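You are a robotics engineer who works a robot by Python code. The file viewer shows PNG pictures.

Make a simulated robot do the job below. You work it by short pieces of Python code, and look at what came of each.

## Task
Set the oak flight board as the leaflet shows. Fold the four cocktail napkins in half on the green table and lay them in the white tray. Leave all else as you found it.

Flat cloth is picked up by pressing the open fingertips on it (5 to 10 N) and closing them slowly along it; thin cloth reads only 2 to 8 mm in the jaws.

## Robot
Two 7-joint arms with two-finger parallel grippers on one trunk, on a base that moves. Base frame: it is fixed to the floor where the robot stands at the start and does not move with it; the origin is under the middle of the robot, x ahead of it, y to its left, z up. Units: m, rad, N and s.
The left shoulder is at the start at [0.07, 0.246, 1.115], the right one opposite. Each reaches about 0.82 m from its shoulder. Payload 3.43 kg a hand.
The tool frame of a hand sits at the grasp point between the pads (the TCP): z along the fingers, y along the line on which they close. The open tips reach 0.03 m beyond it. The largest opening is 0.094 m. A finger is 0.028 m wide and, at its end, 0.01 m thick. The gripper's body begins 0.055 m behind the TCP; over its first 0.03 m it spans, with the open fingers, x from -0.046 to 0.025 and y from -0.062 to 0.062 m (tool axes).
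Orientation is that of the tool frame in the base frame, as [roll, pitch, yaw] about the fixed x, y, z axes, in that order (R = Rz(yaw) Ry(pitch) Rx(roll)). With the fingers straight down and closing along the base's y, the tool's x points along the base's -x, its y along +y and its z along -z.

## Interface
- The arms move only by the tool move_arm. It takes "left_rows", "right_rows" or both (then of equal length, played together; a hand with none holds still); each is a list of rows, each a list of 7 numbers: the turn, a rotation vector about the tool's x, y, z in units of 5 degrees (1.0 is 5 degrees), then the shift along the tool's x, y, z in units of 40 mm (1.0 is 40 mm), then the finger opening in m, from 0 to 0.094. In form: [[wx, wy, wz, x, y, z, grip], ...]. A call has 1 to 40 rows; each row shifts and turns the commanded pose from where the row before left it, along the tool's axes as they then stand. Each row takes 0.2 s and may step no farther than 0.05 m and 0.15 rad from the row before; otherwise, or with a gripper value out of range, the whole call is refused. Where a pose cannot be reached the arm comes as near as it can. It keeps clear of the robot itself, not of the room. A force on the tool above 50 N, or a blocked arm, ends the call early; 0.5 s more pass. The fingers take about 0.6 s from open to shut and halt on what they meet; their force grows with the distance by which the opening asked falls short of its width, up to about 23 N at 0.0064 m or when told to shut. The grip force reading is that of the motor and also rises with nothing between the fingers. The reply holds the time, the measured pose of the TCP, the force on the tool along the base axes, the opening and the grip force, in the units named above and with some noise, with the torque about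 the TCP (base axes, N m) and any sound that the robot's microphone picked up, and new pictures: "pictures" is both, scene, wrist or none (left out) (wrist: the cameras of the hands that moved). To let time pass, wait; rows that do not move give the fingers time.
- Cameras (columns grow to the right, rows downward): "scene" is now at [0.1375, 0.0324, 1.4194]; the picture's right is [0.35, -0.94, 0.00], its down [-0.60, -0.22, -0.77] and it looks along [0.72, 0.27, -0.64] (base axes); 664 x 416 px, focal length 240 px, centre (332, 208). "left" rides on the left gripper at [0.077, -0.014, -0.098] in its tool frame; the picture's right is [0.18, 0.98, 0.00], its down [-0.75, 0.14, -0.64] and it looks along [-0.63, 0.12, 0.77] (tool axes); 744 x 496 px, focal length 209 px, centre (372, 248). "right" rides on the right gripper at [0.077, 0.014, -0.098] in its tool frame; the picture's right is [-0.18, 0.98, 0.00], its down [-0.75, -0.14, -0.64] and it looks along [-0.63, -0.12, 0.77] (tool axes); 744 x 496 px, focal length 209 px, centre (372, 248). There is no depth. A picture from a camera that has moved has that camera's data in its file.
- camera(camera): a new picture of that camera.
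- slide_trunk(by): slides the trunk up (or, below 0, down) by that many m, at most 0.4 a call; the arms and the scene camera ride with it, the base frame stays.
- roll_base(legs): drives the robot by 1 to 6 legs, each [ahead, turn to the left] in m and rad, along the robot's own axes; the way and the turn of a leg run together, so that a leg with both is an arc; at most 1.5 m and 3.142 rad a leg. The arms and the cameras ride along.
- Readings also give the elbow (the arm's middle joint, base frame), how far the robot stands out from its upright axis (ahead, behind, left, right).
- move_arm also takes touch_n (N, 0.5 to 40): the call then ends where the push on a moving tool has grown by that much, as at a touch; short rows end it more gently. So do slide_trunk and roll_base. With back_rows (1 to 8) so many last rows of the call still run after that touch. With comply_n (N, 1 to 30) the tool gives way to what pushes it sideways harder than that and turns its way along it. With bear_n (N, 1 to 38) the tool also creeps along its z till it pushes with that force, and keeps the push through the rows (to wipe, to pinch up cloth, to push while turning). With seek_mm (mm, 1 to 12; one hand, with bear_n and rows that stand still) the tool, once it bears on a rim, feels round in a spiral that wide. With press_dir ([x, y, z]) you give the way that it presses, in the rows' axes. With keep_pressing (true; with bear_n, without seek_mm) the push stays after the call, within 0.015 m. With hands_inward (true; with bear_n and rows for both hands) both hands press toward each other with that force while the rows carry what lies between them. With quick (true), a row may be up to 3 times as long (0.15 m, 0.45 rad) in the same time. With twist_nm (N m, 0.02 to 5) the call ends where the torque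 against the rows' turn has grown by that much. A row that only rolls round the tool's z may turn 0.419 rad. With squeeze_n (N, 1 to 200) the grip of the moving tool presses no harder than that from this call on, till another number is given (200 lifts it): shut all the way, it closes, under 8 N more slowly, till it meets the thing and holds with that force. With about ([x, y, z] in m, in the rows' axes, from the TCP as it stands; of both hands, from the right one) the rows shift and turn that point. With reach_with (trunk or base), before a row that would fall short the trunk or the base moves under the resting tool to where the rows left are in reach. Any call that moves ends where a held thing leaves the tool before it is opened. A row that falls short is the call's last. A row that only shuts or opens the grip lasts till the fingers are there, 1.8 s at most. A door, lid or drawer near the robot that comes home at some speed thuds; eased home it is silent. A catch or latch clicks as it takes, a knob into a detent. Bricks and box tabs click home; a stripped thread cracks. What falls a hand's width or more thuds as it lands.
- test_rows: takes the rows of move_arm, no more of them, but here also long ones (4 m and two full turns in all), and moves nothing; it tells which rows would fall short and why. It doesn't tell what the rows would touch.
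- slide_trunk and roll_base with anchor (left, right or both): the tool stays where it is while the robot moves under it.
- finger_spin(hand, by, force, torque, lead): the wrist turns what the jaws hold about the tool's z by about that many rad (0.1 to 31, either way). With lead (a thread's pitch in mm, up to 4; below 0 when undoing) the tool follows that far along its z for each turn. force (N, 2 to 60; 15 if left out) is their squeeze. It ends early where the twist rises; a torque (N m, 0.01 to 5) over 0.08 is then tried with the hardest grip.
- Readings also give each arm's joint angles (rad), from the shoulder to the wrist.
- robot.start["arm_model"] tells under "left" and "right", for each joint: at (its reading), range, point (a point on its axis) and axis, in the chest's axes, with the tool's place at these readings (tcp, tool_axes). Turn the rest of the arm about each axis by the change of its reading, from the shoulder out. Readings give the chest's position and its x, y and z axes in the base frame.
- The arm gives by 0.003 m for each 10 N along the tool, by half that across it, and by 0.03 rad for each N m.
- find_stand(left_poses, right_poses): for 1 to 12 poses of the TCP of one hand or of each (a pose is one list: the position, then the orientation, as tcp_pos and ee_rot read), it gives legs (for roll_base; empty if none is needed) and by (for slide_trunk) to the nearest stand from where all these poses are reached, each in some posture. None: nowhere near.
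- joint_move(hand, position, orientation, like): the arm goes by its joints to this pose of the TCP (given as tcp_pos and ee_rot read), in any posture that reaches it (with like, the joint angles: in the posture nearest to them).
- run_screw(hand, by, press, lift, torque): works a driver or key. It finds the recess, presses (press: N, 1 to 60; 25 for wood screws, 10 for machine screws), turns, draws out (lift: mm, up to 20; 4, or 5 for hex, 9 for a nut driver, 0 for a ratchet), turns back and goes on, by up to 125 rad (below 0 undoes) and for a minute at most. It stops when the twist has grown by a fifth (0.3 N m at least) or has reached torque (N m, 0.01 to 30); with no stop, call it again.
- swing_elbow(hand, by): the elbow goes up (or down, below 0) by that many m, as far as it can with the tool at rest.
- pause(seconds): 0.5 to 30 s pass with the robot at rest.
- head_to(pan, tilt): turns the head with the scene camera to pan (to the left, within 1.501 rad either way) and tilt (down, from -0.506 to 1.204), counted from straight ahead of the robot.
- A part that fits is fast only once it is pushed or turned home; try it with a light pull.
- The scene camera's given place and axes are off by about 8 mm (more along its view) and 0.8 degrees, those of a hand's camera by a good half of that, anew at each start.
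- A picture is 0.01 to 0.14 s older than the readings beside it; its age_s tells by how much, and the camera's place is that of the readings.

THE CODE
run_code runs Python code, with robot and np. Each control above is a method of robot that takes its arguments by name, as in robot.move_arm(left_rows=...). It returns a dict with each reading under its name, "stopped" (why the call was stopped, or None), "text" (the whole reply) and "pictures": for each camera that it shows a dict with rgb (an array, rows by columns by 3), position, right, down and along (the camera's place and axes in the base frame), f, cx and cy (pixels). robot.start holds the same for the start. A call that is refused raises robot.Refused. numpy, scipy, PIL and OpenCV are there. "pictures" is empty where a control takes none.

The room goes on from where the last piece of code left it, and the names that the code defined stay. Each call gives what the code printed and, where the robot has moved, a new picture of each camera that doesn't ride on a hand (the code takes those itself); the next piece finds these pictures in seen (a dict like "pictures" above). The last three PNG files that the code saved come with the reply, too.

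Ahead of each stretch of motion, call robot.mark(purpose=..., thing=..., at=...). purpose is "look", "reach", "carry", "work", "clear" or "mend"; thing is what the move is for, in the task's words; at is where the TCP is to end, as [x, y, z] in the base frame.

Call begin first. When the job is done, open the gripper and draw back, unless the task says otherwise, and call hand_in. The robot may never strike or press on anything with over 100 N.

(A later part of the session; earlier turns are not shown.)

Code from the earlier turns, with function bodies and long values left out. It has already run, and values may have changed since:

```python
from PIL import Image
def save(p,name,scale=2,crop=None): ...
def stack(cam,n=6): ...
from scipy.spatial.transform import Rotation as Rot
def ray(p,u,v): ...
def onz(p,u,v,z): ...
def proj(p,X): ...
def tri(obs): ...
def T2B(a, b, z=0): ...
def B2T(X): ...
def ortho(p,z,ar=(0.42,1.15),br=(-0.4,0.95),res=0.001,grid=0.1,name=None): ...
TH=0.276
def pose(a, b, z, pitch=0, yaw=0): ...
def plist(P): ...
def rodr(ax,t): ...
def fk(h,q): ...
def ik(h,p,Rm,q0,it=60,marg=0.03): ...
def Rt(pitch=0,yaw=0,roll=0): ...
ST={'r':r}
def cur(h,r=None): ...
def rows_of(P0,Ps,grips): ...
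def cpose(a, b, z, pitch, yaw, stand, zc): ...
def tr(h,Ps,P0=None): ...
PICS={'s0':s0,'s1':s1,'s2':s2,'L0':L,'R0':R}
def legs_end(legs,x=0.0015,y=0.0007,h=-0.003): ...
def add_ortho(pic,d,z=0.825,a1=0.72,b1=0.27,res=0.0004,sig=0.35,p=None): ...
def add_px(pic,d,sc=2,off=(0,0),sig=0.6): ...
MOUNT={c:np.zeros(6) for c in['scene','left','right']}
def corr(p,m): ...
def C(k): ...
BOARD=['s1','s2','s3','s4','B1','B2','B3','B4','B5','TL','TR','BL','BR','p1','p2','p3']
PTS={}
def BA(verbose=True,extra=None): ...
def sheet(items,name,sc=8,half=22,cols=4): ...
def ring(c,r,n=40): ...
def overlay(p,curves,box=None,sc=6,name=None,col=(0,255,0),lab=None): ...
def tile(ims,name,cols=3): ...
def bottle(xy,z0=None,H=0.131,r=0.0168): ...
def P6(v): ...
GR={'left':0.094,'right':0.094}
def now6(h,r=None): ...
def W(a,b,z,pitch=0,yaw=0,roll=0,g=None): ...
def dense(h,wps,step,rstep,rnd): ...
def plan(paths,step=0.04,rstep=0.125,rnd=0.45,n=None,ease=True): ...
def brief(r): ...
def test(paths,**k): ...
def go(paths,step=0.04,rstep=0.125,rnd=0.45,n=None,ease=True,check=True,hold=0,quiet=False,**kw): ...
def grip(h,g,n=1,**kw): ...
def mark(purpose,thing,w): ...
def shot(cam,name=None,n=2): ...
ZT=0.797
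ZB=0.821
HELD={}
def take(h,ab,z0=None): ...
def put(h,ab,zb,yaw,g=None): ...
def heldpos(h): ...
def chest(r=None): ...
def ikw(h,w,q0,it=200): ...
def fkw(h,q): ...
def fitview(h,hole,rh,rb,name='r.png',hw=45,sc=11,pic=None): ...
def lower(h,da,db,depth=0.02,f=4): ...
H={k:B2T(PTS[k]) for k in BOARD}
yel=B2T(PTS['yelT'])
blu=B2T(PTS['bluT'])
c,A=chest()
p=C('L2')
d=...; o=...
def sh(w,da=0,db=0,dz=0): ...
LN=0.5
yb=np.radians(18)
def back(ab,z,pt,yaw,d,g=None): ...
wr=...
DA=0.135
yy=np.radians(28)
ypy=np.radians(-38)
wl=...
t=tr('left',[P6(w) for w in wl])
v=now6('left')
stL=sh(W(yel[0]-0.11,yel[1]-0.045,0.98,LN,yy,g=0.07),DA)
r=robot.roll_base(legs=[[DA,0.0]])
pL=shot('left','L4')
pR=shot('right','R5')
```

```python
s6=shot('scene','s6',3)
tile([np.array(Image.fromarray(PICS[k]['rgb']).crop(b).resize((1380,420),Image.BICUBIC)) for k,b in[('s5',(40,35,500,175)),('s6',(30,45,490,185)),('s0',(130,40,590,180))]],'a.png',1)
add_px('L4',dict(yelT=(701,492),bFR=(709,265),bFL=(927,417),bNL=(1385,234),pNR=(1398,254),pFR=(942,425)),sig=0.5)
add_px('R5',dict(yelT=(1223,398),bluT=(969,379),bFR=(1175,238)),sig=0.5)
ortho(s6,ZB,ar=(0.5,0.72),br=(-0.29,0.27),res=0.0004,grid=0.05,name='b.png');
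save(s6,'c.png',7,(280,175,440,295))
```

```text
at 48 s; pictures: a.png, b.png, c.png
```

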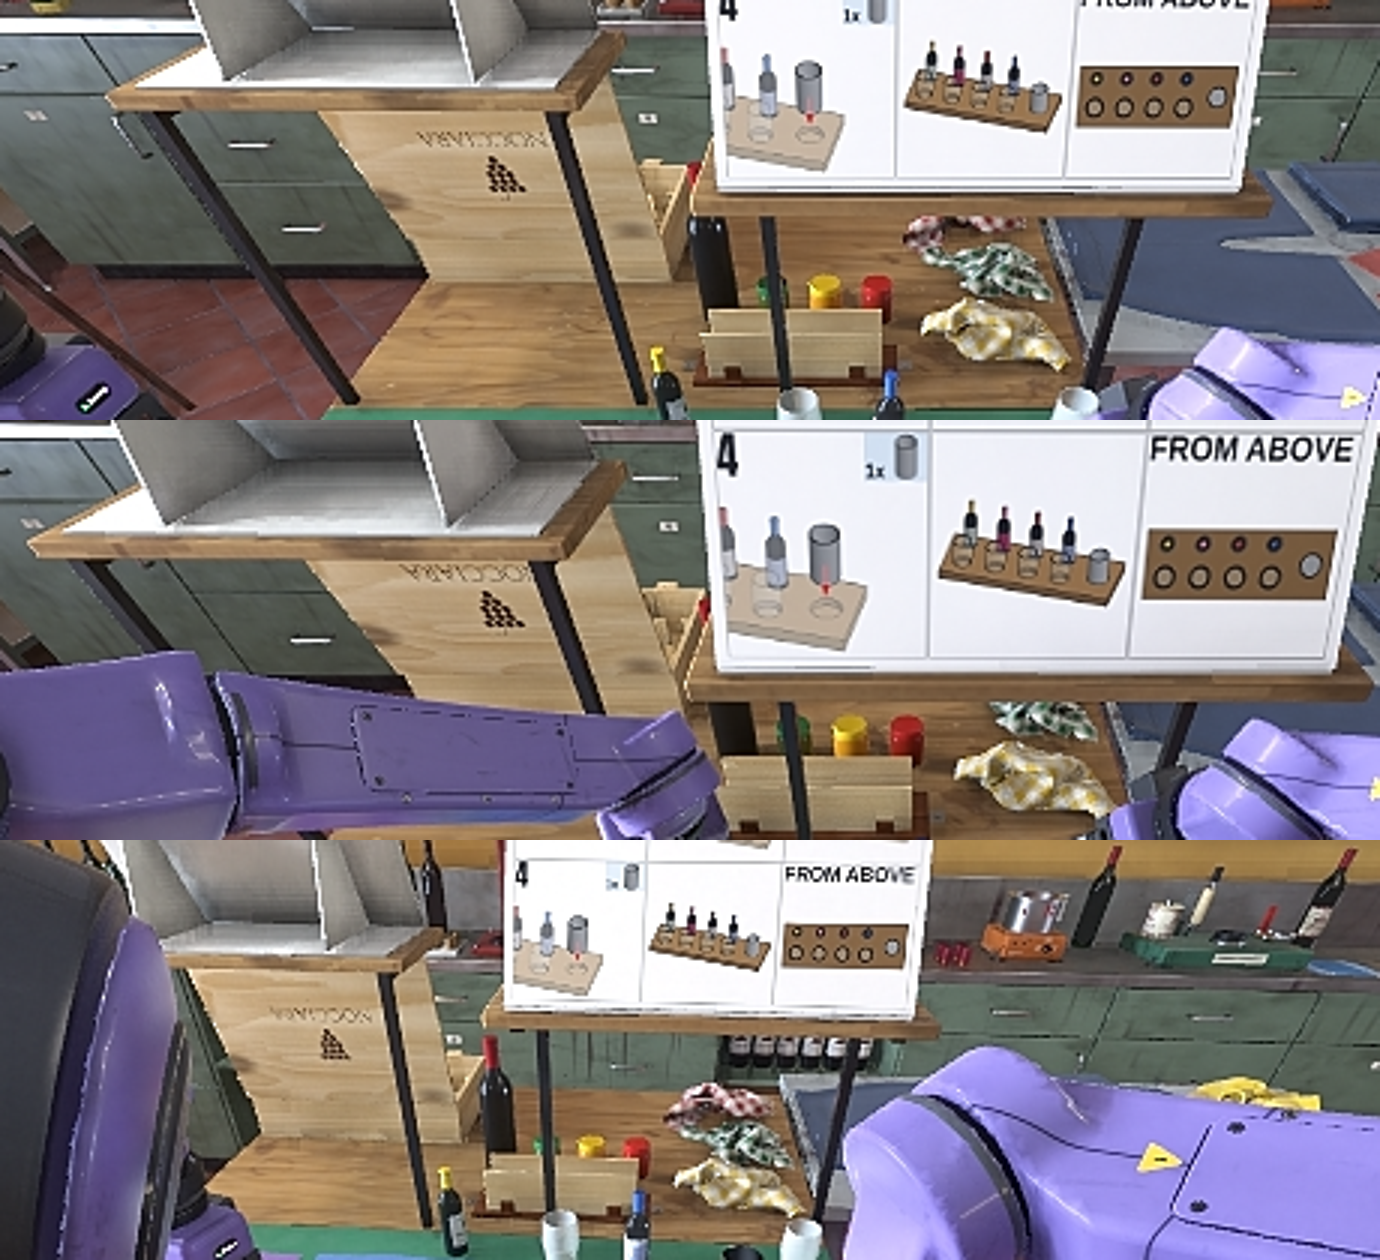

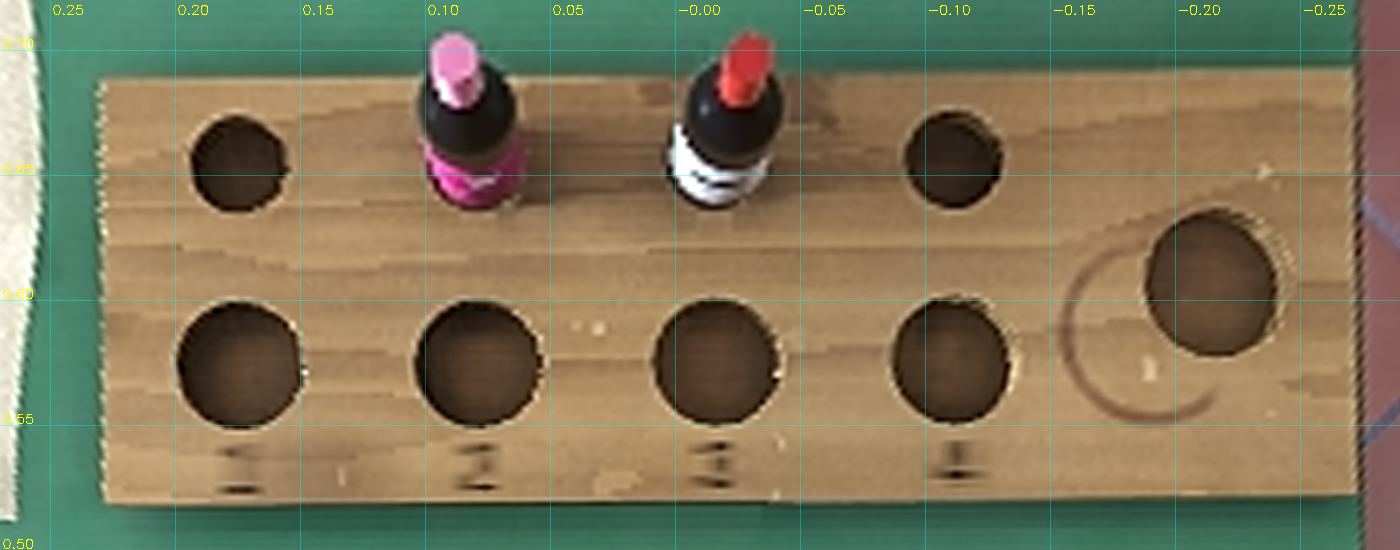

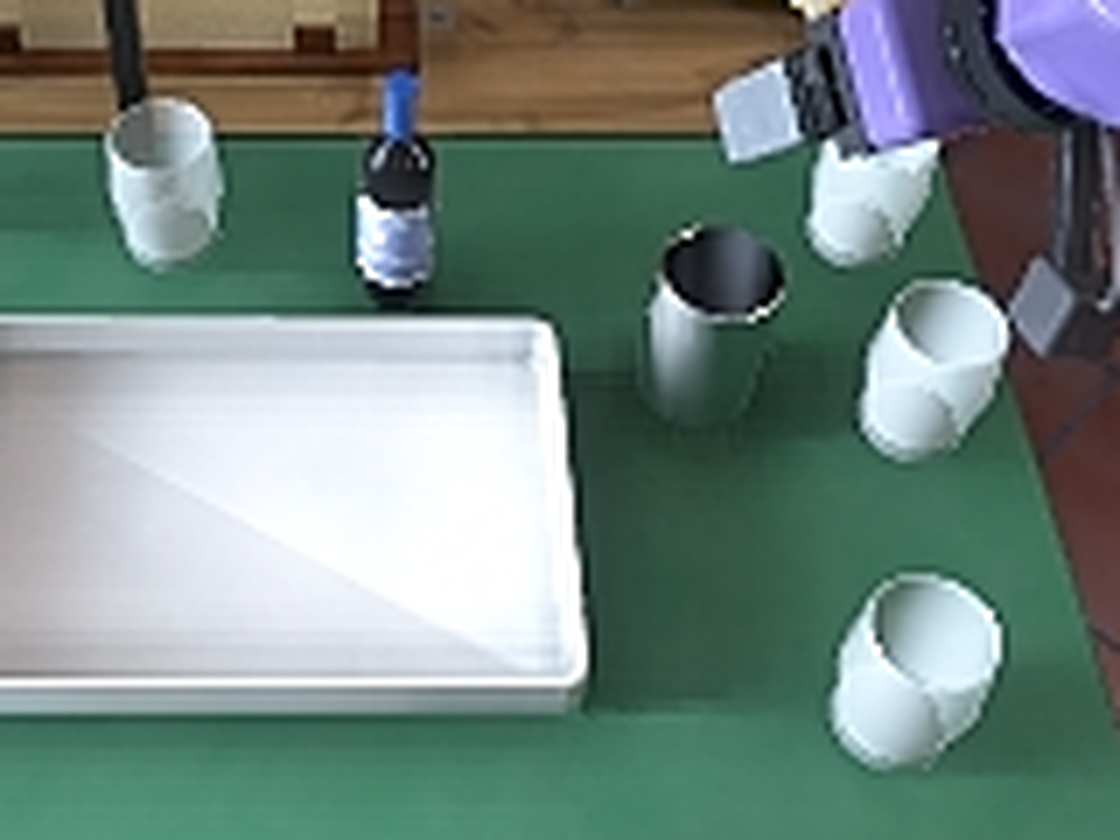

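```python
add_ortho('s6',dict(s1=(239,164),s4=(955,159),B1=(241,365),B2=(479,363),B3=(717,362),B4=(956,360),B5=(1219,283),TL=(101,80),TR=(1356,68),BL=(105,505),BR=(1357,494),p1=(598,328),p2=(1149,369),p3=(1264,171)),z=ZB,p=s6,sig=0.35)
add_px('s6',dict(bluT=(401,79),G1=(161,135),G3=(949,323),G4=(937,633),cup=(723,273)),7,(280,175),0.5)
add_px('s5',dict(G1=(396,232),G2=(956,232),G4=(982,568),cup=(828,322)),6,(240,130),0.6)
add_px('R4',dict(G4=(621,90),G3=(589,339),G2=(619,414),cup=(728,365)),sig=0.7)
add_px('R5',dict(G3=(520,123),G2=(593,324),cup=(763,207),G1=(1054,323)),sig=0.8)
add_px('L4',dict(G1=(400,218)),sig=1.0)
add_px('R2',dict(G4=(1105,351)),sig=0.9)
BA(False);H={k:B2T(PTS[k]) for k in BOARD}
for k in['yelT','bluT','G1','G2','G3','G4','cup','s1','s4','B1','B4','B5']: print(k,B2T(PTS[k]))
print(MOUNT)
def t3(*obs): 
    X,e=tri([(C(k),u,v) for k,u,v in obs]);return B2T(X),e
print('shelf R, front right',t3(('s5',40+1270/3,35+205/3),('s6',30+1372/3,45+(688-420)/3),('s0',130+938/3,40+(1027-840)/3)))
print('shelf R, front left',t3(('s5',40+693/3,35+205/3),('s6',30+692/3,45+(688-420)/3),('s0',130+486/3,40+(1020-840)/3)))
print('shelf L, front right',t3(('s5',40+577/3,35+100/3),('s6',30+566/3,45+(550-420)/3),('s0',130+400/3,40+(966-840)/3)))
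print('shelf L, front left',t3(('s5',40+112/3,35+100/3),('s6',30+32/3,45+(548-420)/3)))
print('posts',B2T(onz(C('s5'),40+1088/3,35+408/3,ZT)),B2T(onz(C('L4'),498/2,240/2,ZT)),B2T(onz(C('R5'),1147/2,312/2,ZT)),B2T(onz(C('R5'),568/2,335/2,ZT)))
print('tray rim',t3(('s6',280+556/7,175+320/7),('R5',873/2,170/2),('R4',804/2,319/2)),t3(('s5',240+210/6,130+370/6),('R5',1275/2,193/2),('L4',745/2,189/2)),t3(('s6',280+586/7,175+686/7),('R4',912/2,56/2),('R2',860/2,241/2)))
tile([overlay(C(k),bottle(PTS[n],H=0.141,r=0.0178),lab=k) for n,k in[('yelT','L4'),('yelT','R5'),('yelT','s5'),('bluT','R5'),('bluT','s6'),('bluT','L1')]],'a.png',3)
```

```text
yelT [1.0795 0.3011 0.9361]
bluT [1.0345 0.0176 0.9373]
G1 [1.0628 0.1325 0.8726]
G2 [ 1.0618 -0.2222  0.8773]
G3 [ 0.9438 -0.2266  0.8761]
G4 [ 0.7986 -0.1872  0.8693]
cup [ 0.9678 -0.1275  0.8829]
s1 [0.6543 0.1749 0.8207]
s4 [ 0.6556 -0.1103  0.8207]
B1 [0.5743 0.1745 0.8207]
B4 [ 0.5756 -0.1108  0.8206]
B5 [ 0.6061 -0.2158  0.8207]
{'scene': array([-0.0014,  0.0064,  0.0019, -0.0003,  0.0024, -0.0026]), 'left': array([-0.0017,  0.0001, -0.0054, -0.002 ,  0.0081,  0.0019]), 'right': array([-0.0044, -0.0038, -0.0036,  0.0026, -0.003 , -0.0044])}
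shelf R, front right (array([ 0.9168, -0.2773,  1.1957]), [[0.2, -0.4], [-0.4, 0.4], [0.1, 0.0]])
shelf R, front left (array([0.9295, 0.1844, 1.1868]), [[0.6, 0.0], [-0.5, -0.1], [-0.1, 0.1]])
shelf L, front right (array([1.1612, 0.3453, 1.1851]), [[-0.3, 0.5], [-0.6, -0.6], [0.6, 0.1]])
shelf L, front left (array([1.1333, 0.7955, 1.1943]), [[-0.1, -0.1], [0.2, 0.1]])
posts [ 1.1418 -0.2654  0.797 ] [1.1274 0.1579 0.797 ] [1.1493 0.3664 0.797 ] [ 1.1898 -0.268   0.797 ]
tray rim (array([ 0.9806, -0.0559,  0.8345]), [[-0.4, -0.2], [0.5, -3.0], [-0.7, 1.2]]) (array([0.9848, 0.2486, 0.8273]), [[-0.2, -0.0], [0.7, -0.7], [-1.3, 0.0]]) (array([ 0.7992, -0.0552,  0.8255]), [[-0.6, -0.5], [0.7, -2.8], [1.3, 0.4]])
at 48 s; pictures: a.png
```

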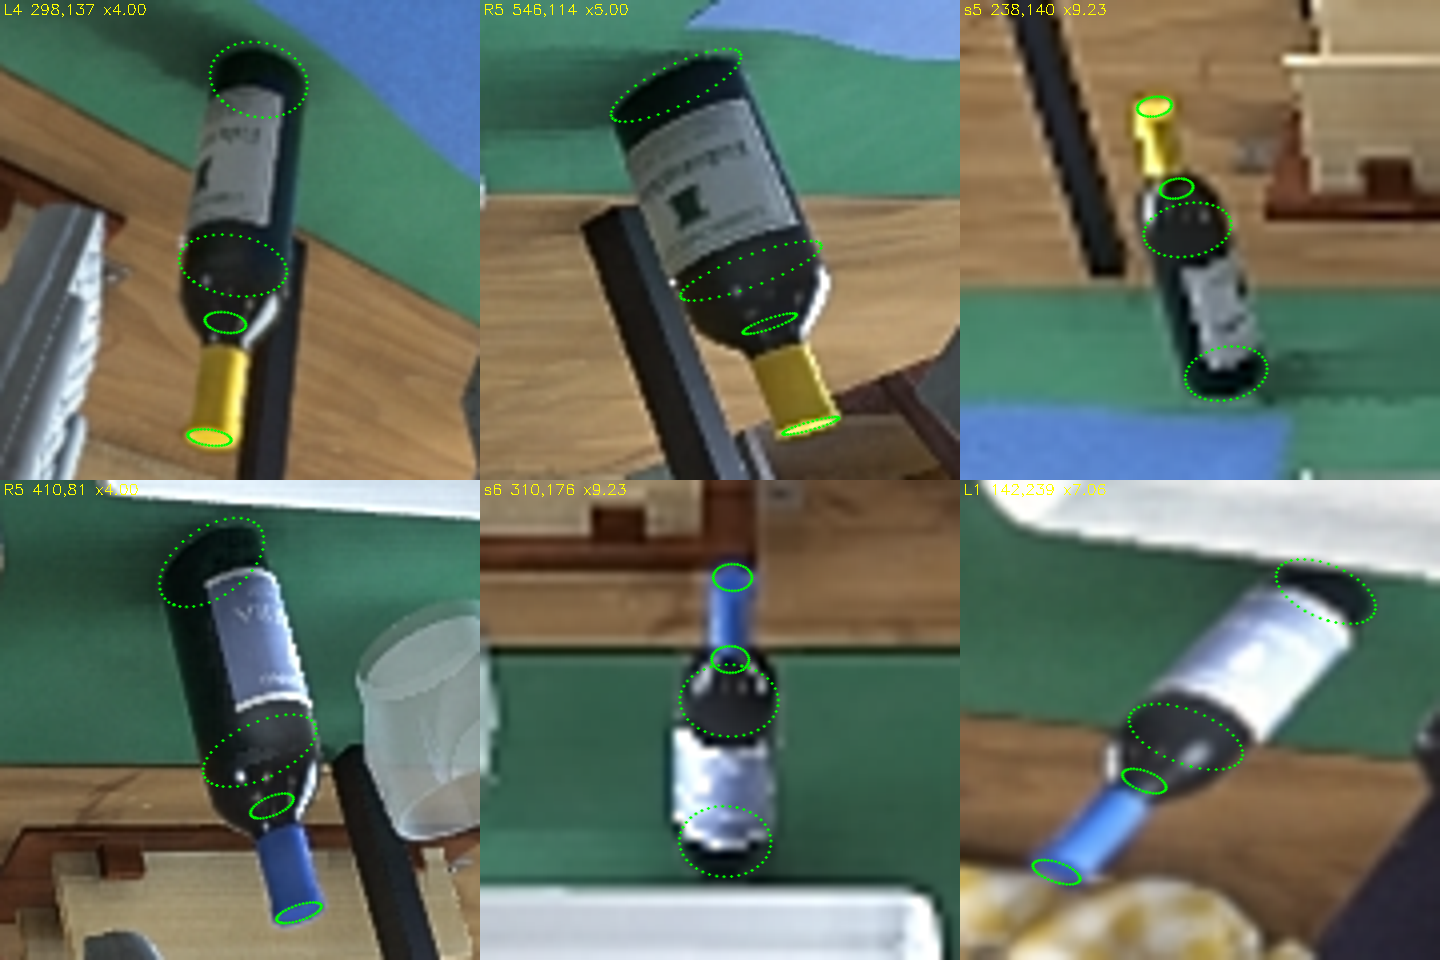

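```python
def sphere_outline(p,X,r,n=50):
    d=X-p['position'];d/=np.linalg.norm(d);u=np.cross(d,[0,0,1]);u/=np.linalg.norm(u);v=np.cross(d,u);t=np.linspace(0,2*np.pi,n)
    return X+r*(np.outer(np.cos(t),u)+np.outer(np.sin(t),v))
def arm_curves(p,h,q):
    P,Q,pts=fkw(h,q);cs=[sphere_outline(p,pts[5],0.06),sphere_outline(p,pts[6],0.045),sphere_outline(p,pts[4],0.05),sphere_outline(p,(pts[4]+pts[5])/2,0.05),sphere_outline(p,pts[3],0.07),sphere_outline(p,P+Q@np.array([0.077,0.014 if h=='right' else -0.014,-0.098]),0.005)]
    print(h,'wrist',B2T(pts[5]),'j5',B2T(pts[4]),'elbow',B2T(pts[3]));return cs
s6=C('s6');r=ST['r']
overlay(s6,arm_curves(s6,'right',r['right_joint angles'])+arm_curves(s6,'left',r['left_joint angles']),box=(0,90,664,260),sc=2.4,name='a.png')
print('shelf underside beam',B2T(tri([(C('R5'),1115/2,700/2),(C('R4'),1165/2,715/2)])[0]))
print('R4 shelf corner',t3(('R4',1268/2,758/2),('s5',40+693/3,35+216/3),('s6',30+692/3,45+(700-420)/3)))
save(C('R4'),'b.png',4,(500,280,744,496));save(C('R5'),'c.png',4,(500,280,744,496))
```

```text
right wrist [ 0.8252 -0.1854  1.1817] j5 [ 0.6896 -0.3427  1.2743] elbow [ 0.6019 -0.4024  1.3074]
left wrist [0.8881 0.2138 1.1467] j5 [0.7465 0.345  1.2669] elbow [0.6566 0.3946 1.3095]
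shelf underside beam [-0.3845 -1.4575  0.6251]
R4 shelf corner (array([0.9141, 0.1798, 1.1887]), [[4.1, -3.0], [1.3, -1.4], [0.1, -0.7]])
at 48 s; pictures: a.png, b.png, c.png
```

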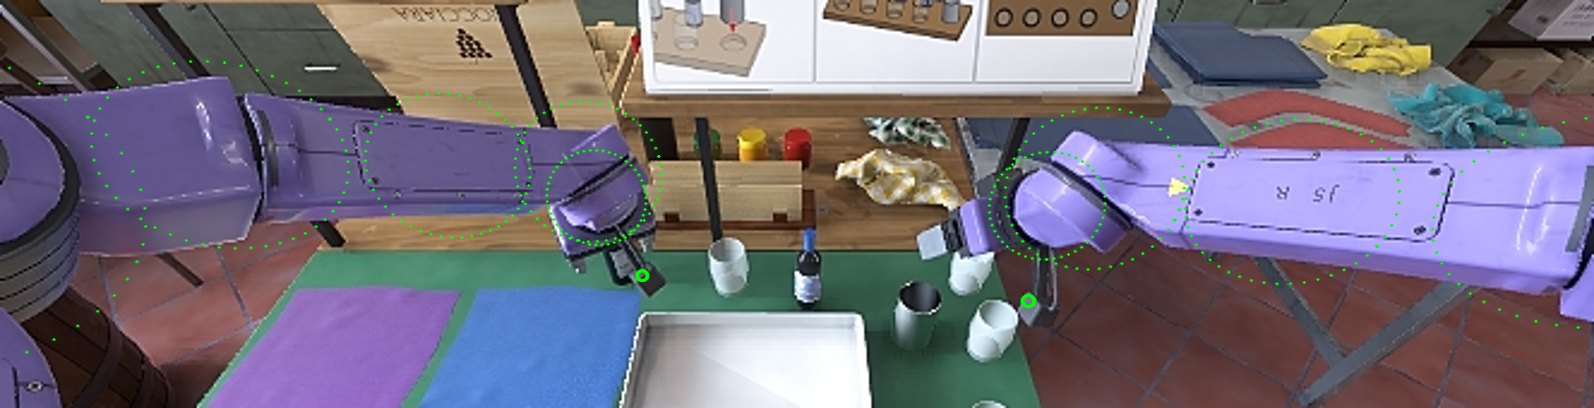

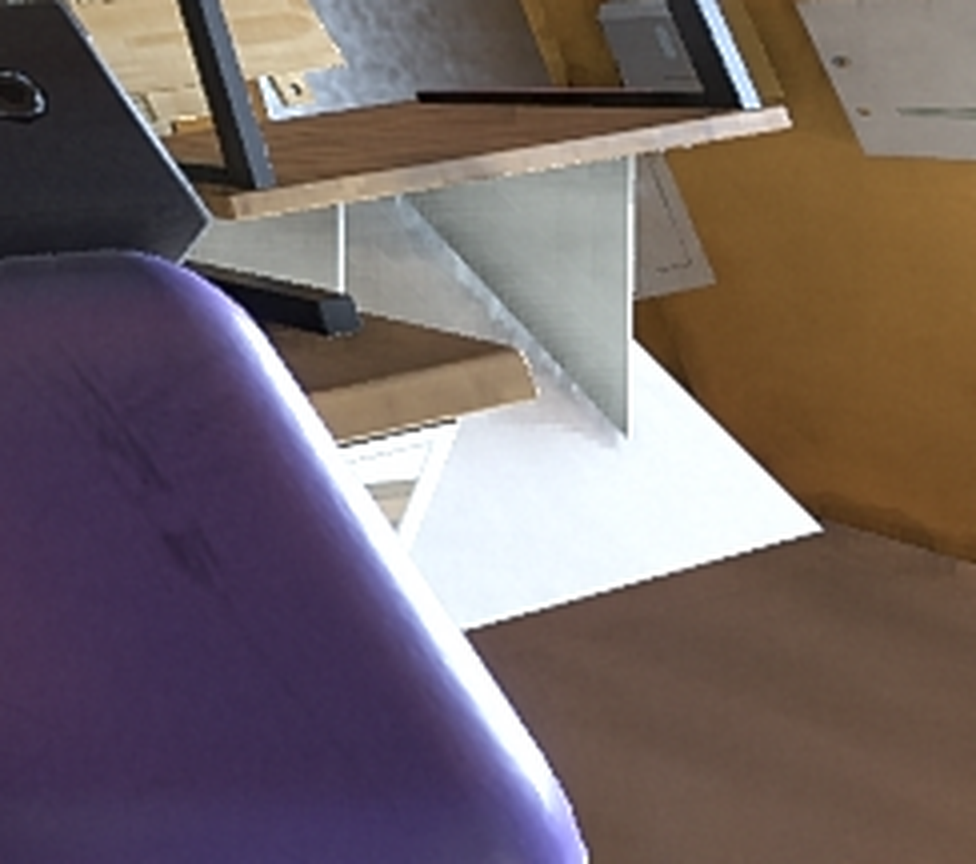

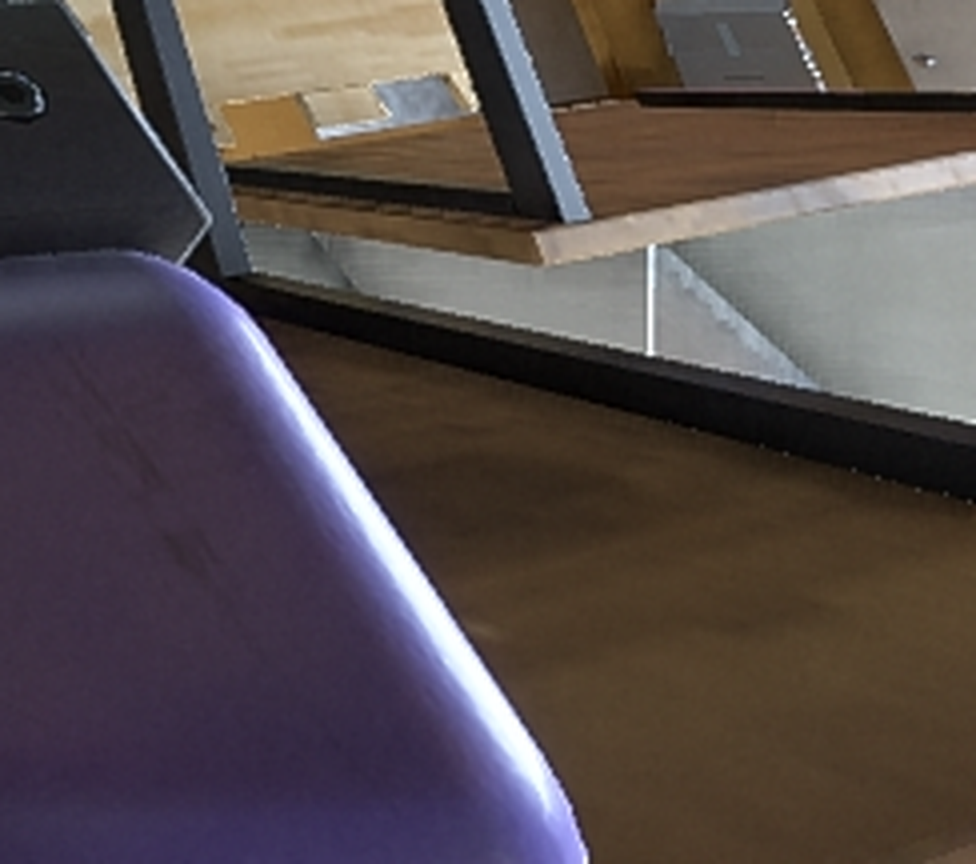

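```python
yel=B2T(PTS['yelT']);blu=B2T(PTS['bluT'])
BOX={'shelf':([0.912,-0.285,1.178],[1.2,0.19,1.6]),'beamL':([0.93,0.145,1.163],[1.15,0.172,1.18]),'beamR':([0.93,-0.275,1.163],[1.15,-0.25,1.18]),
     'postL':([1.125,0.147,0.8],[1.15,0.172,1.18]),'postR':([1.125,-0.278,0.8],[1.15,-0.25,1.18]),'post3':([1.145,0.355,0.8],[1.17,0.38,1.18]),'shelf2':([1.13,0.335,1.175],[1.45,0.8,1.6]),
     'trayF':([0.797,-0.058,0.79],[0.803,0.25,0.831]),'trayB':([0.981,-0.058,0.79],[0.987,0.25,0.831]),'trayL':([0.797,0.245,0.79],[0.987,0.251,0.831]),'trayR':([0.797,-0.059,0.79],[0.987,-0.053,0.831]),
     'board':([0.52,-0.272,0.79],[0.692,0.23,0.821])}
CYL={}
def setbottle(n,ab,z0): CYL[n]=(ab[0],ab[1],0.018,z0+0.1);CYL[n+'neck']=(ab[0],ab[1],0.008,z0+0.141)
setbottle('red',H['s3'],0.807);setbottle('pink',H['s2'],0.807);setbottle('yel',yel,ZT);setbottle('blu',blu,ZT)
for k in['G1','G2','G3','G4']: g=B2T(PTS[k]);CYL[k]=(g[0],g[1],0.029,0.876)
g=B2T(PTS['cup']);CYL['cup']=(g[0],g[1],0.028,0.884)
RTB=Rot.from_euler('z',-TH).as_matrix()
def handpts(h,w):
    P=[]
    for s in(-1,1):
        for z in np.linspace(-0.055,0.03,7):
            for x in(-0.014,0,0.014):
                for t in(0,0.01 if z>0.01 else 0.018): P.append([x,s*(w/2+t),z,0])
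    for z in np.linspace(-0.135,-0.055,6):
        for x in np.linspace(-0.046,0.025 if z>-0.09 else 0.04,6):
            for y in np.linspace(-0.062,0.062,9): P.append([x,y,z,0])
    sy=0.014 if h=='right' else -0.014
    P+=[[0.088,sy,-0.108,0.022],[0.065,sy/2,-0.128,0.01]]
    return np.array(P)
def body(h,v,q,held=None):
    p,Rm=P6(v);hp=handpts(h,v[6]);X=np.c_[Rm.apply(hp[:,:3])+p,hp[:,3]];lab=['hand']*len(X)
    P,Q,pts=fkw(h,q);ex=[[*pts[5],0.055],[*pts[6],0.047]]+[[*(pts[5]+t*(pts[3]-pts[5])),0.045+0.02*t] for t in np.linspace(0.1,1,12)]+[[*(pts[1]+t*(pts[3]-pts[1])),0.065] for t in np.linspace(0,1,6)]
    X=np.vstack([X,ex]);lab+=['wrist']*2+['arm']*18
    if held is not None:
        rr,hh=held;X0=p+Rm.apply(HELD[h]['d']);e=np.vstack([ring(X0+[0,0,z],rr,12) for z in np.linspace(0,hh,4)]);X=np.vstack([X,np.c_[e,np.zeros(len(e))]]);lab+=['held']*len(e)
    X[:,:3]=X[:,:3]@RTB.T;return X,lab
def clear(paths,skip=(),held={},thr=0.03,**k):
    rows,V=plan(paths,**k);B={}
    for h,vv in V.items():
        q=np.array(ST['r'][h+'_joint angles']);best={};B[h]=[]
        for i,v in enumerate(vv):
            q,e=ikw(h,v,q,30);X,lab=body(h,v,q,held.get(h));B[h].append(X)
            for n,(lo,hi) in BOX.items():
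                d=np.linalg.norm(np.maximum(0,np.maximum(np.array(lo)-X[:,:3],X[:,:3]-np.array(hi))),axis=1)-X[:,3];j=d.argmin()
                if d[j]<best.get(n,(9,))[0]: best[n]=(round(d[j],3),i,lab[j])
            for n,(a,b,rr,zt) in CYL.items():
                d=np.hypot(np.maximum(0,np.hypot(X[:,0]-a,X[:,1]-b)-rr),np.maximum(0,X[:,2]-zt))-X[:,3];j=d.argmin()
                if d[j]<best.get(n,(9,))[0]: best[n]=(round(d[j],3),i,lab[j])
        print(h,len(vv),'rows',{n:(float(x[0]),*x[1:]) for n,x in best.items() if x[0]<thr and not any(n.startswith(s) for s in skip)})
    for h in['left','right']:
        if h not in B: B[h]=[body(h,np.r_[now6(h),GR[h]],np.array(ST['r'][h+'_joint angles']))[0]]*len(vv)
    from scipy.spatial.distance import cdist
    print('between arms',round(min((cdist(a[:,:3],b[:,:3])-a[:,3:]-b[:,3]).min() for a,b in zip(B['left'],B['right'])),3))
    t=robot.test_rows(**rows);print(t['text'])
LB=0.75;yb=np.radians(15)
pa={'left':[W(0.985,0.266,0.945,LN,yy),W(1.025,0.273,0.92,LN,yy),W(yel[0],yel[1],0.885,LN,yy,g=0.066)],
    'right':[W(0.925,-0.04,0.955,LB,yb),back(blu,0.885,LB,yb,0.055),W(blu[0],blu[1],0.885,LB,yb,g=0.066)]}
clear(pa,thr=0.05,step=0.03)
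```

```text
left 11 rows {'shelf': (-0.003, 0, 'wrist'), 'beamL': (0.008, 0, 'wrist'), 'yel': (0.015, 8, 'hand'), 'yelneck': (0.005, 10, 'hand')}
right 11 rows {'shelf': (0.022, 0, 'hand'), 'beamR': (0.046, 0, 'hand'), 'trayB': (0.049, 9, 'hand'), 'blu': (0.015, 10, 'hand'), 'bluneck': (0.011, 10, 'hand'), 'G1': (0.037, 10, 'hand'), 'cup': (0.043, 5, 'hand')}
between arms 0.123
every row is in reach
at 48 s; pictures: scene
```

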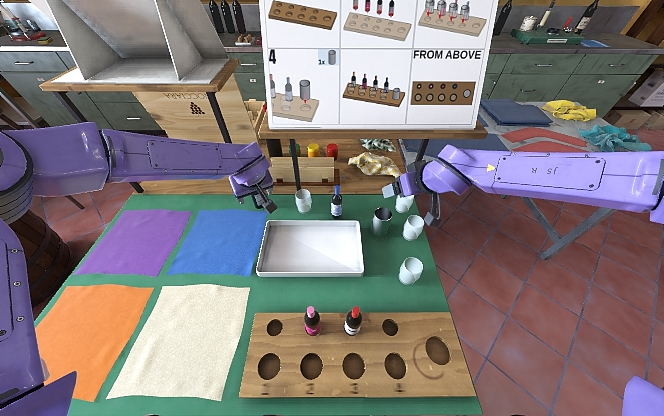

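```python
pa={'left':[W(0.972,0.268,0.95,LN,yy),W(1.025,0.273,0.922,LN,yy),W(yel[0],yel[1],0.888,LN,yy,g=0.066)],
    'right':[W(0.92,-0.05,0.96,LB,yb),back(blu,0.885,LB,yb,0.055),W(blu[0],blu[1],0.885,LB,yb,g=0.066)]}
go(pa,step=0.025)
pL=shot('left');pR=shot('right')
tile([overlay(pL,bottle(PTS['yelT'],H=0.141,r=0.0178),box=(272,130,472,330),sc=3.5),overlay(pR,bottle(PTS['bluT'],H=0.141,r=0.0178),box=(272,130,472,330),sc=3.5)],'a.png',2)
```

```text
t=51.6 stopped=None
 left [ 1.0801  0.301   0.8872  0.496   0.4866 -0.0036] F=[-0.3, -0.2, -0.6] w=0.0677 gf=0.1 q=[1.71, 0.31, 0.75, 0.91, 1.44, 0.96, -2.22]
 right [ 1.0352  0.0179  0.8841  0.751   0.2656 -0.0016] F=[-0.8, -2.9, 0.6] w=0.0649 gf=0.1 q=[1.71, 0.13, 0.87, 1.23, 0.9, 0.64, -1.95]
 left joints allow a turn about the tool's z of: [0.698, -5.236]
 right joints allow a turn about the tool's z of: [6.109, -1.92]
at 52 s; pictures: scene, a.png
```

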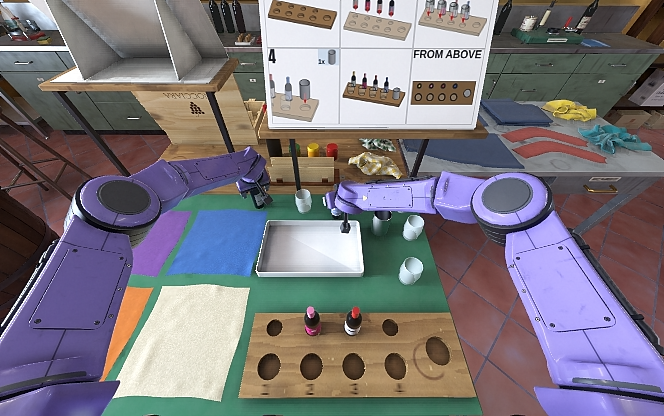

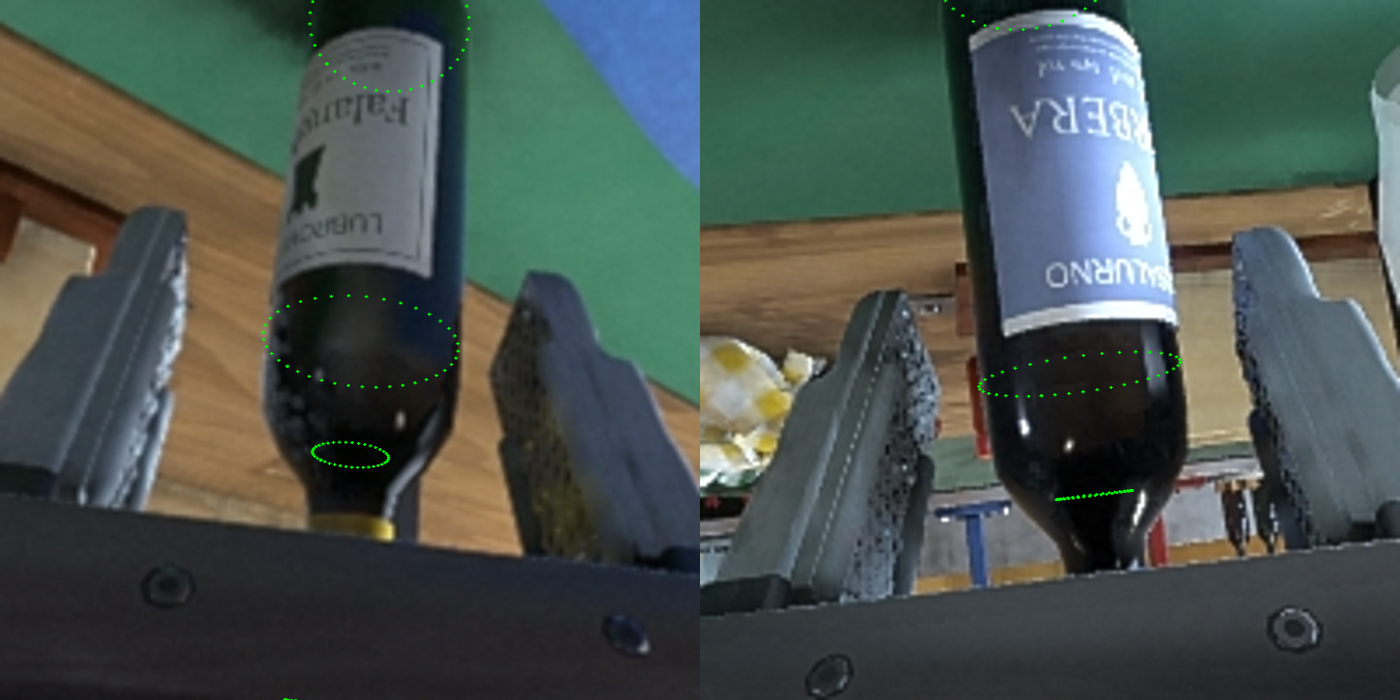

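```python
r=robot.move_arm(left_rows=[[0]*7],right_rows=[[0]*7],squeeze_n=18);ST['r']=r;GR.update(left=0.,right=0.);brief(r)
take('left',yel);take('right',blu)
for k in['yel','yelneck','blu','bluneck']: CYL.pop(k)
ypb=np.radians(33)
pa={'left':[put('left',yel+[-0.005,0.003,0],ZT+0.035,yy),put('left',[0.98,0.30],ZT+0.055,0.1),put('left',[0.83,0.21],ZB+0.035,ypy)],
    'right':[put('right',blu,ZT+0.048,yb),put('right',[0.95,-0.01],ZT+0.052,yb+0.05),put('right',[0.83,-0.10],ZB+0.035,ypb)]}
GRs=dict(GR);GR.update(left=0.036,right=0.036)
clear(pa,thr=0.05,step=0.03,rnd=0.3,held={'left':(0.018,0.1),'right':(0.018,0.1)});GR.update(GRs)
for h,hole,yw in[('left','s1',ypy),('right','s4',ypb)]:
    print(tr(h,[P6(w) for w in pa[h]+[sh(put(h,H[hole],ZB+0.02,yw),-DA),sh(put(h,H[hole],0.805,yw),-DA)]])['text'])
```

```text
t=53.1 stopped=None
 left [ 1.0804  0.3012  0.8876  0.496   0.4916 -0.0016] F=[-0.6, 0.1, -0.4] w=0.0369 gf=18.4 q=[1.71, 0.31, 0.75, 0.9, 1.45, 0.96, -2.23]
 right [ 1.0348  0.0173  0.8844  0.751   0.2666 -0.0056] F=[-0.8, -3.1, 0.6] w=0.038 gf=18.1 q=[1.71, 0.13, 0.86, 1.23, 0.9, 0.64, -1.95]
 left_mean force: [-0.17, -0.34, -0.05]
 right_mean force: [-0.73, -2.98, 0.57]
 left joints allow a turn about the tool's z of: [0.698, -5.236]
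 right joints allow a turn about the tool's z of: [6.109, -1.92]
bottom in tool [0.0438 0.0001 0.0793]
bottom in tool [0.0598 0.0004 0.0638]
left 12 rows {'trayF': (0.027, 11, 'held'), 'trayB': (0.034, 5, 'held'), 'trayL': (0.022, 6, 'held')}
right 12 rows {'shelf': (0.041, 1, 'arm'), 'trayF': (0.041, 11, 'held'), 'trayB': (0.016, 3, 'held'), 'trayR': (0.02, 6, 'held'), 'G4': (0.046, 11, 'held')}
between arms 0.129
every row is in reach
every row is in reach
every row is in reach
at 53 s; pictures: scene
```

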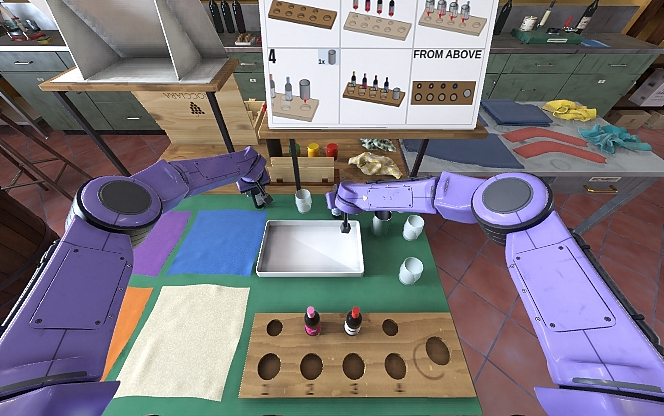

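```python
mark('carry','yellow and blue bottles',put('left',H['s1'],0.807,ypy))
go(pa,step=0.03,rnd=0.3,quiet=True)
r=robot.roll_base(legs=[[-DA,0.0]]);ST['r']=r;brief(r);print(r['robot x, y, heading'],B2T(r['chest position']))
pa={'left':[put('left',H['s1'],ZB+0.02,ypy),put('left',H['s1'],ZB+0.005,ypy)],'right':[put('right',H['s4'],ZB+0.02,ypb),put('right',H['s4'],ZB+0.005,ypb)]}
go(pa,step=0.015,rnd=0.3)
pL=fitview('left','s1',0.0197,0.0178,'l.png',hw=60,sc=8,pic='L5');pR=fitview('right','s4',0.0197,0.0178,'r.png',hw=60,sc=8,pic='R6')
s7=shot('scene','s7',3)
overlay(s7,[ring(PTS[k],0.0197 if k[0]=='s' else 0.0255) for k in['s1','s4','B1','B2','B3','B4']]+[ring(heldpos(h),0.0178,24) for h in['left','right']],box=(250,220,450,330),sc=7,name='a.png');
```

```text
t=57.9 stopped=None
 left [ 0.6936  0.2094  0.9461  0.497  -0.6706  0.0086] F=[-0.5, 1.0, -2.7] w=0.0369 gf=18.0 q=[2.32, 0.88, 0.55, 2.2, 1.23, 0.65, -2.69]
 right [ 0.6936 -0.1001  0.9446  0.752   0.5686  0.0004] F=[-0.7, -3.0, -1.9] w=0.038 gf=18.2 q=[2.18, 0.87, 0.62, 2.3, 0.46, 0.64, -1.92]
[0.2016, 0.0884, 0.267] [0.2188 0.0339 1.1755]
t=59.6 stopped=None
 left [ 0.6559  0.1743  0.9162  0.497  -0.6656 -0.0056] F=[-0.1, 1.2, -1.8] w=0.0369 gf=17.7 q=[2.2, 0.82, 0.59, 2.3, 0.92, 0.67, -2.34]
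 right [ 0.6564 -0.1107  0.9131  0.75    0.5686  0.0016] F=[-0.5, -2.7, -1.6] w=0.038 gf=17.5 q=[2.09, 0.96, 0.57, 2.39, 0.22, 0.72, -1.86]
 left joints allow a turn about the tool's z of: [3.491, -5.934]
 right joints allow a turn about the tool's z of: [5.934, -2.967]
held [0.6552 0.1744 0.8256] hole [0.6543 0.1749 0.8207]
held [ 0.6559 -0.1104  0.8257] hole [ 0.6556 -0.1103  0.8207]
at 60 s; pictures: scene, l.png, r.png, a.png
```

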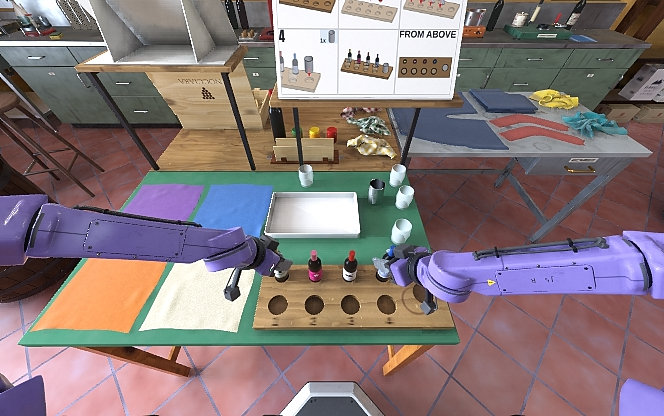

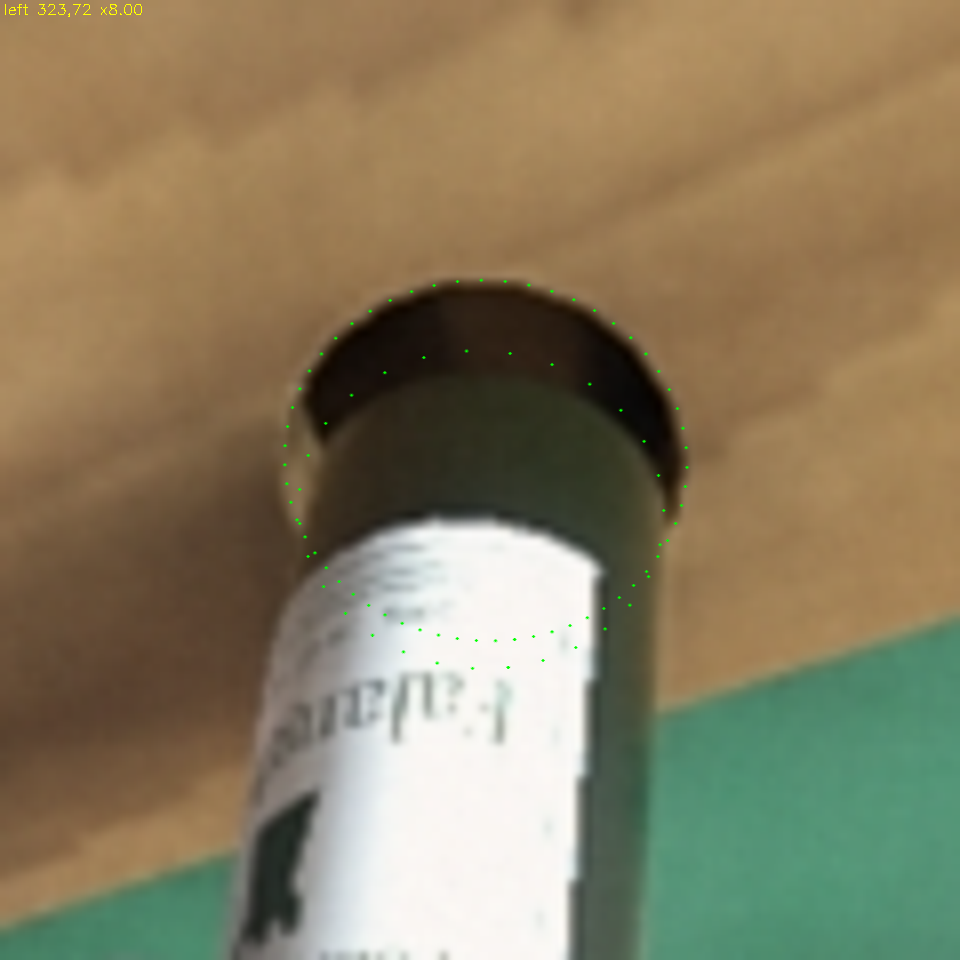

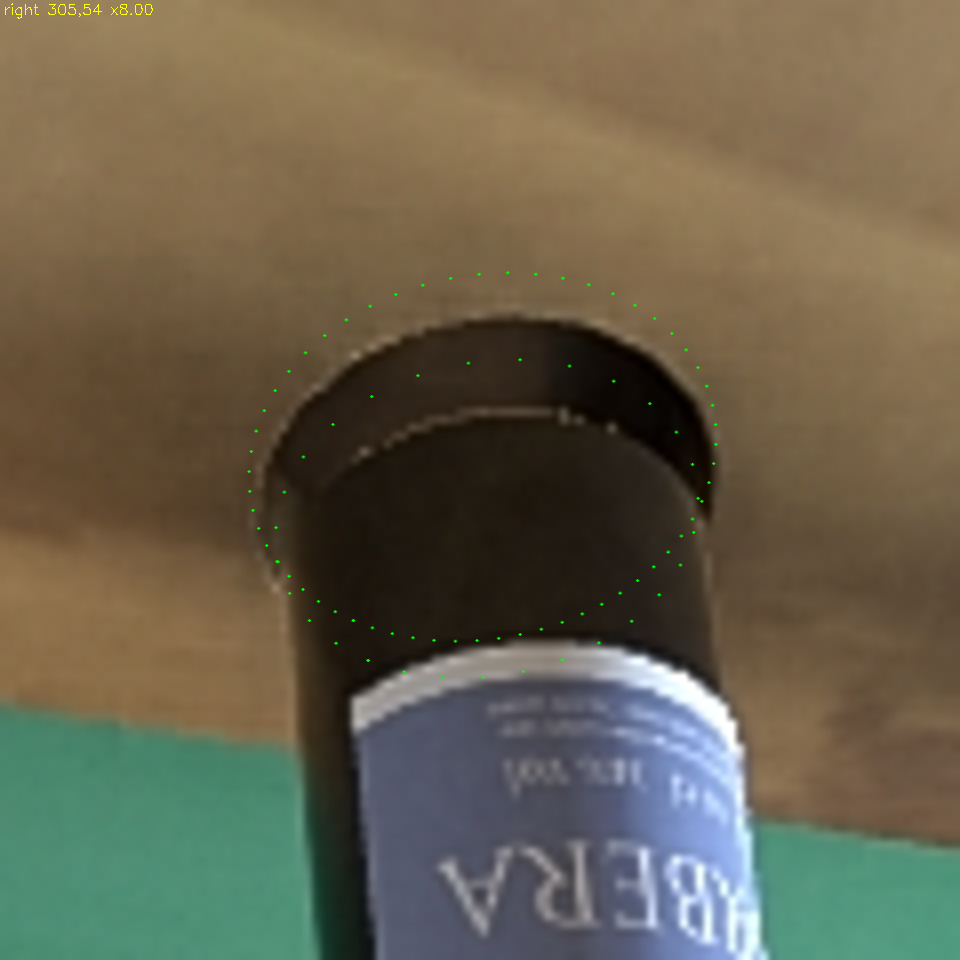

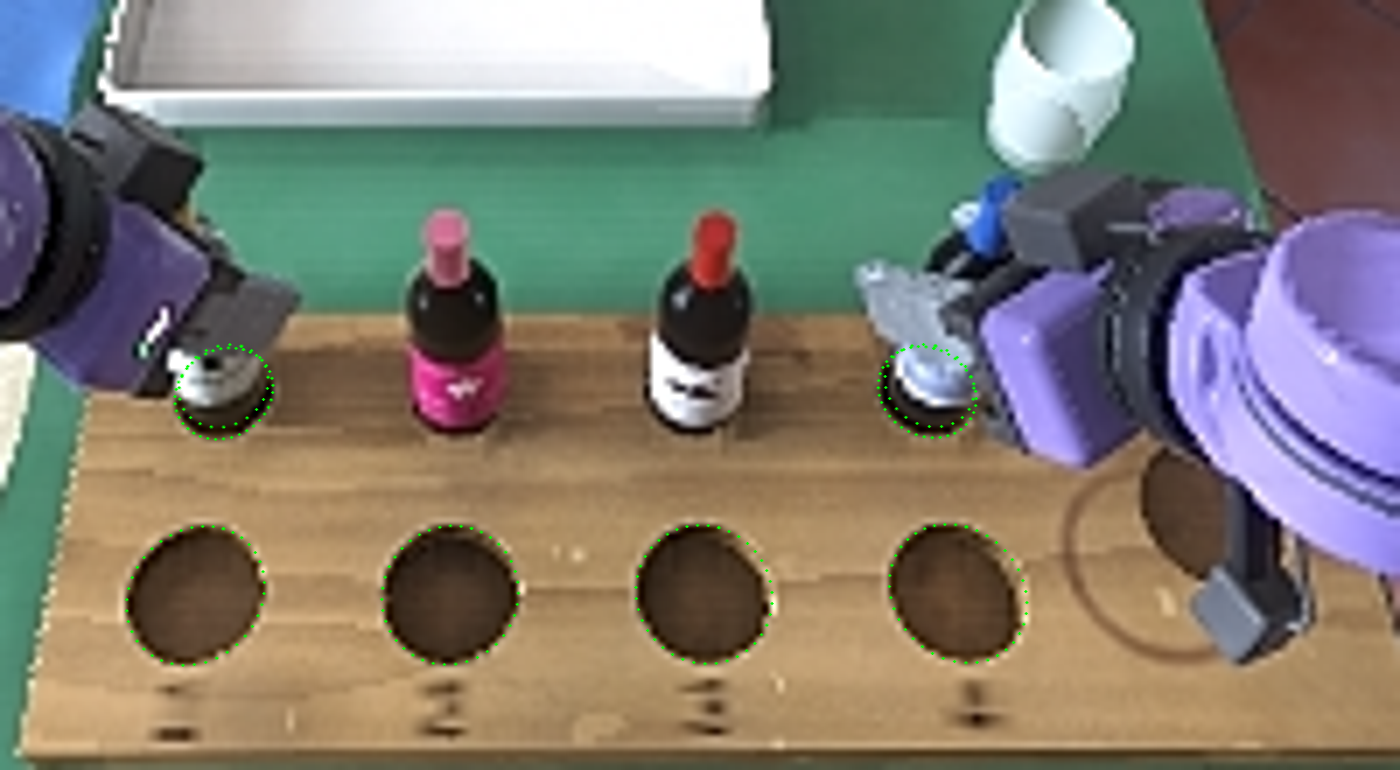

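```python
f=np.array([np.cos(ypy),np.sin(ypy)]);l=np.array([-f[1],f[0]]);d=-0.0018*f-0.0005*l
r=lower('left',d[0],d[1],0.024)
pL2=fitview('left','s1',0.0197,0.0178,'l.png',hw=60,sc=6)
r=lower('right',0.0,-0.0002,0.024)
pR2=fitview('right','s4',0.0197,0.0178,'r.png',hw=60,sc=6)
Image.fromarray(np.vstack([ortho(p_,ZB,ar=(0.5,0.72),br=(-0.29,0.27),res=0.0004,grid=0.05) for p_ in(pL,pR)])).save('a.png')
```

```text
t=62.0 stopped=stopped in row 9 (left hand): the force on the tool changed by as much as was asked; the commanded pose now lies on the row's line, as far along as the tool got
 left [ 0.6556  0.1745  0.8979  0.496  -0.6636 -0.0056] F=[-0.6, 1.5, -2.2] w=0.0369 gf=17.3 q=[2.14, 0.81, 0.59, 2.28, 0.83, 0.66, -2.28]
 right [ 0.6568 -0.1107  0.913   0.75    0.5686  0.0016] F=[-0.6, -2.7, -1.7] w=0.038 gf=17.0 q=[2.09, 0.96, 0.57, 2.39, 0.22, 0.72, -1.86]
 left joints allow a turn about the tool's z of: [3.316, -5.934]
 stopped in row 9 (left hand): the force on the tool changed by as much as was asked; the commanded pose now lies on the row's line, as far along as the tool got
foot [0.6547 0.1747 0.8073]
held [0.6547 0.1747 0.8073] hole [0.6543 0.1749 0.8207]
t=64.4 stopped=stopped in row 9 (right hand): the force on the tool changed by as much as was asked; the commanded pose now lies on the row's line, as far along as the tool got
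 left [ 0.6547  0.1753  0.8977  0.496  -0.6636 -0.0066] F=[0.3, 1.7, -1.4] w=0.0367 gf=17.6 q=[2.14, 0.81, 0.59, 2.28, 0.83, 0.66, -2.28]
 right [ 0.6574 -0.1102  0.8943  0.75    0.5666  0.0016] F=[-0.4, -3.3, -1.6] w=0.038 gf=17.7 q=[2.01, 0.95, 0.59, 2.36, 0.13, 0.73, -1.81]
 right joints allow a turn about the tool's z of: [5.934, -2.967]
 stopped in row 9 (right hand): the force on the tool changed by as much as was asked; the commanded pose now lies on the row's line, as far along as the tool got
foot [ 0.657  -0.11    0.8069]
held [ 0.657  -0.11    0.8069] hole [ 0.6556 -0.1103  0.8207]
at 64 s; pictures: scene, l.png, r.png, a.png
```

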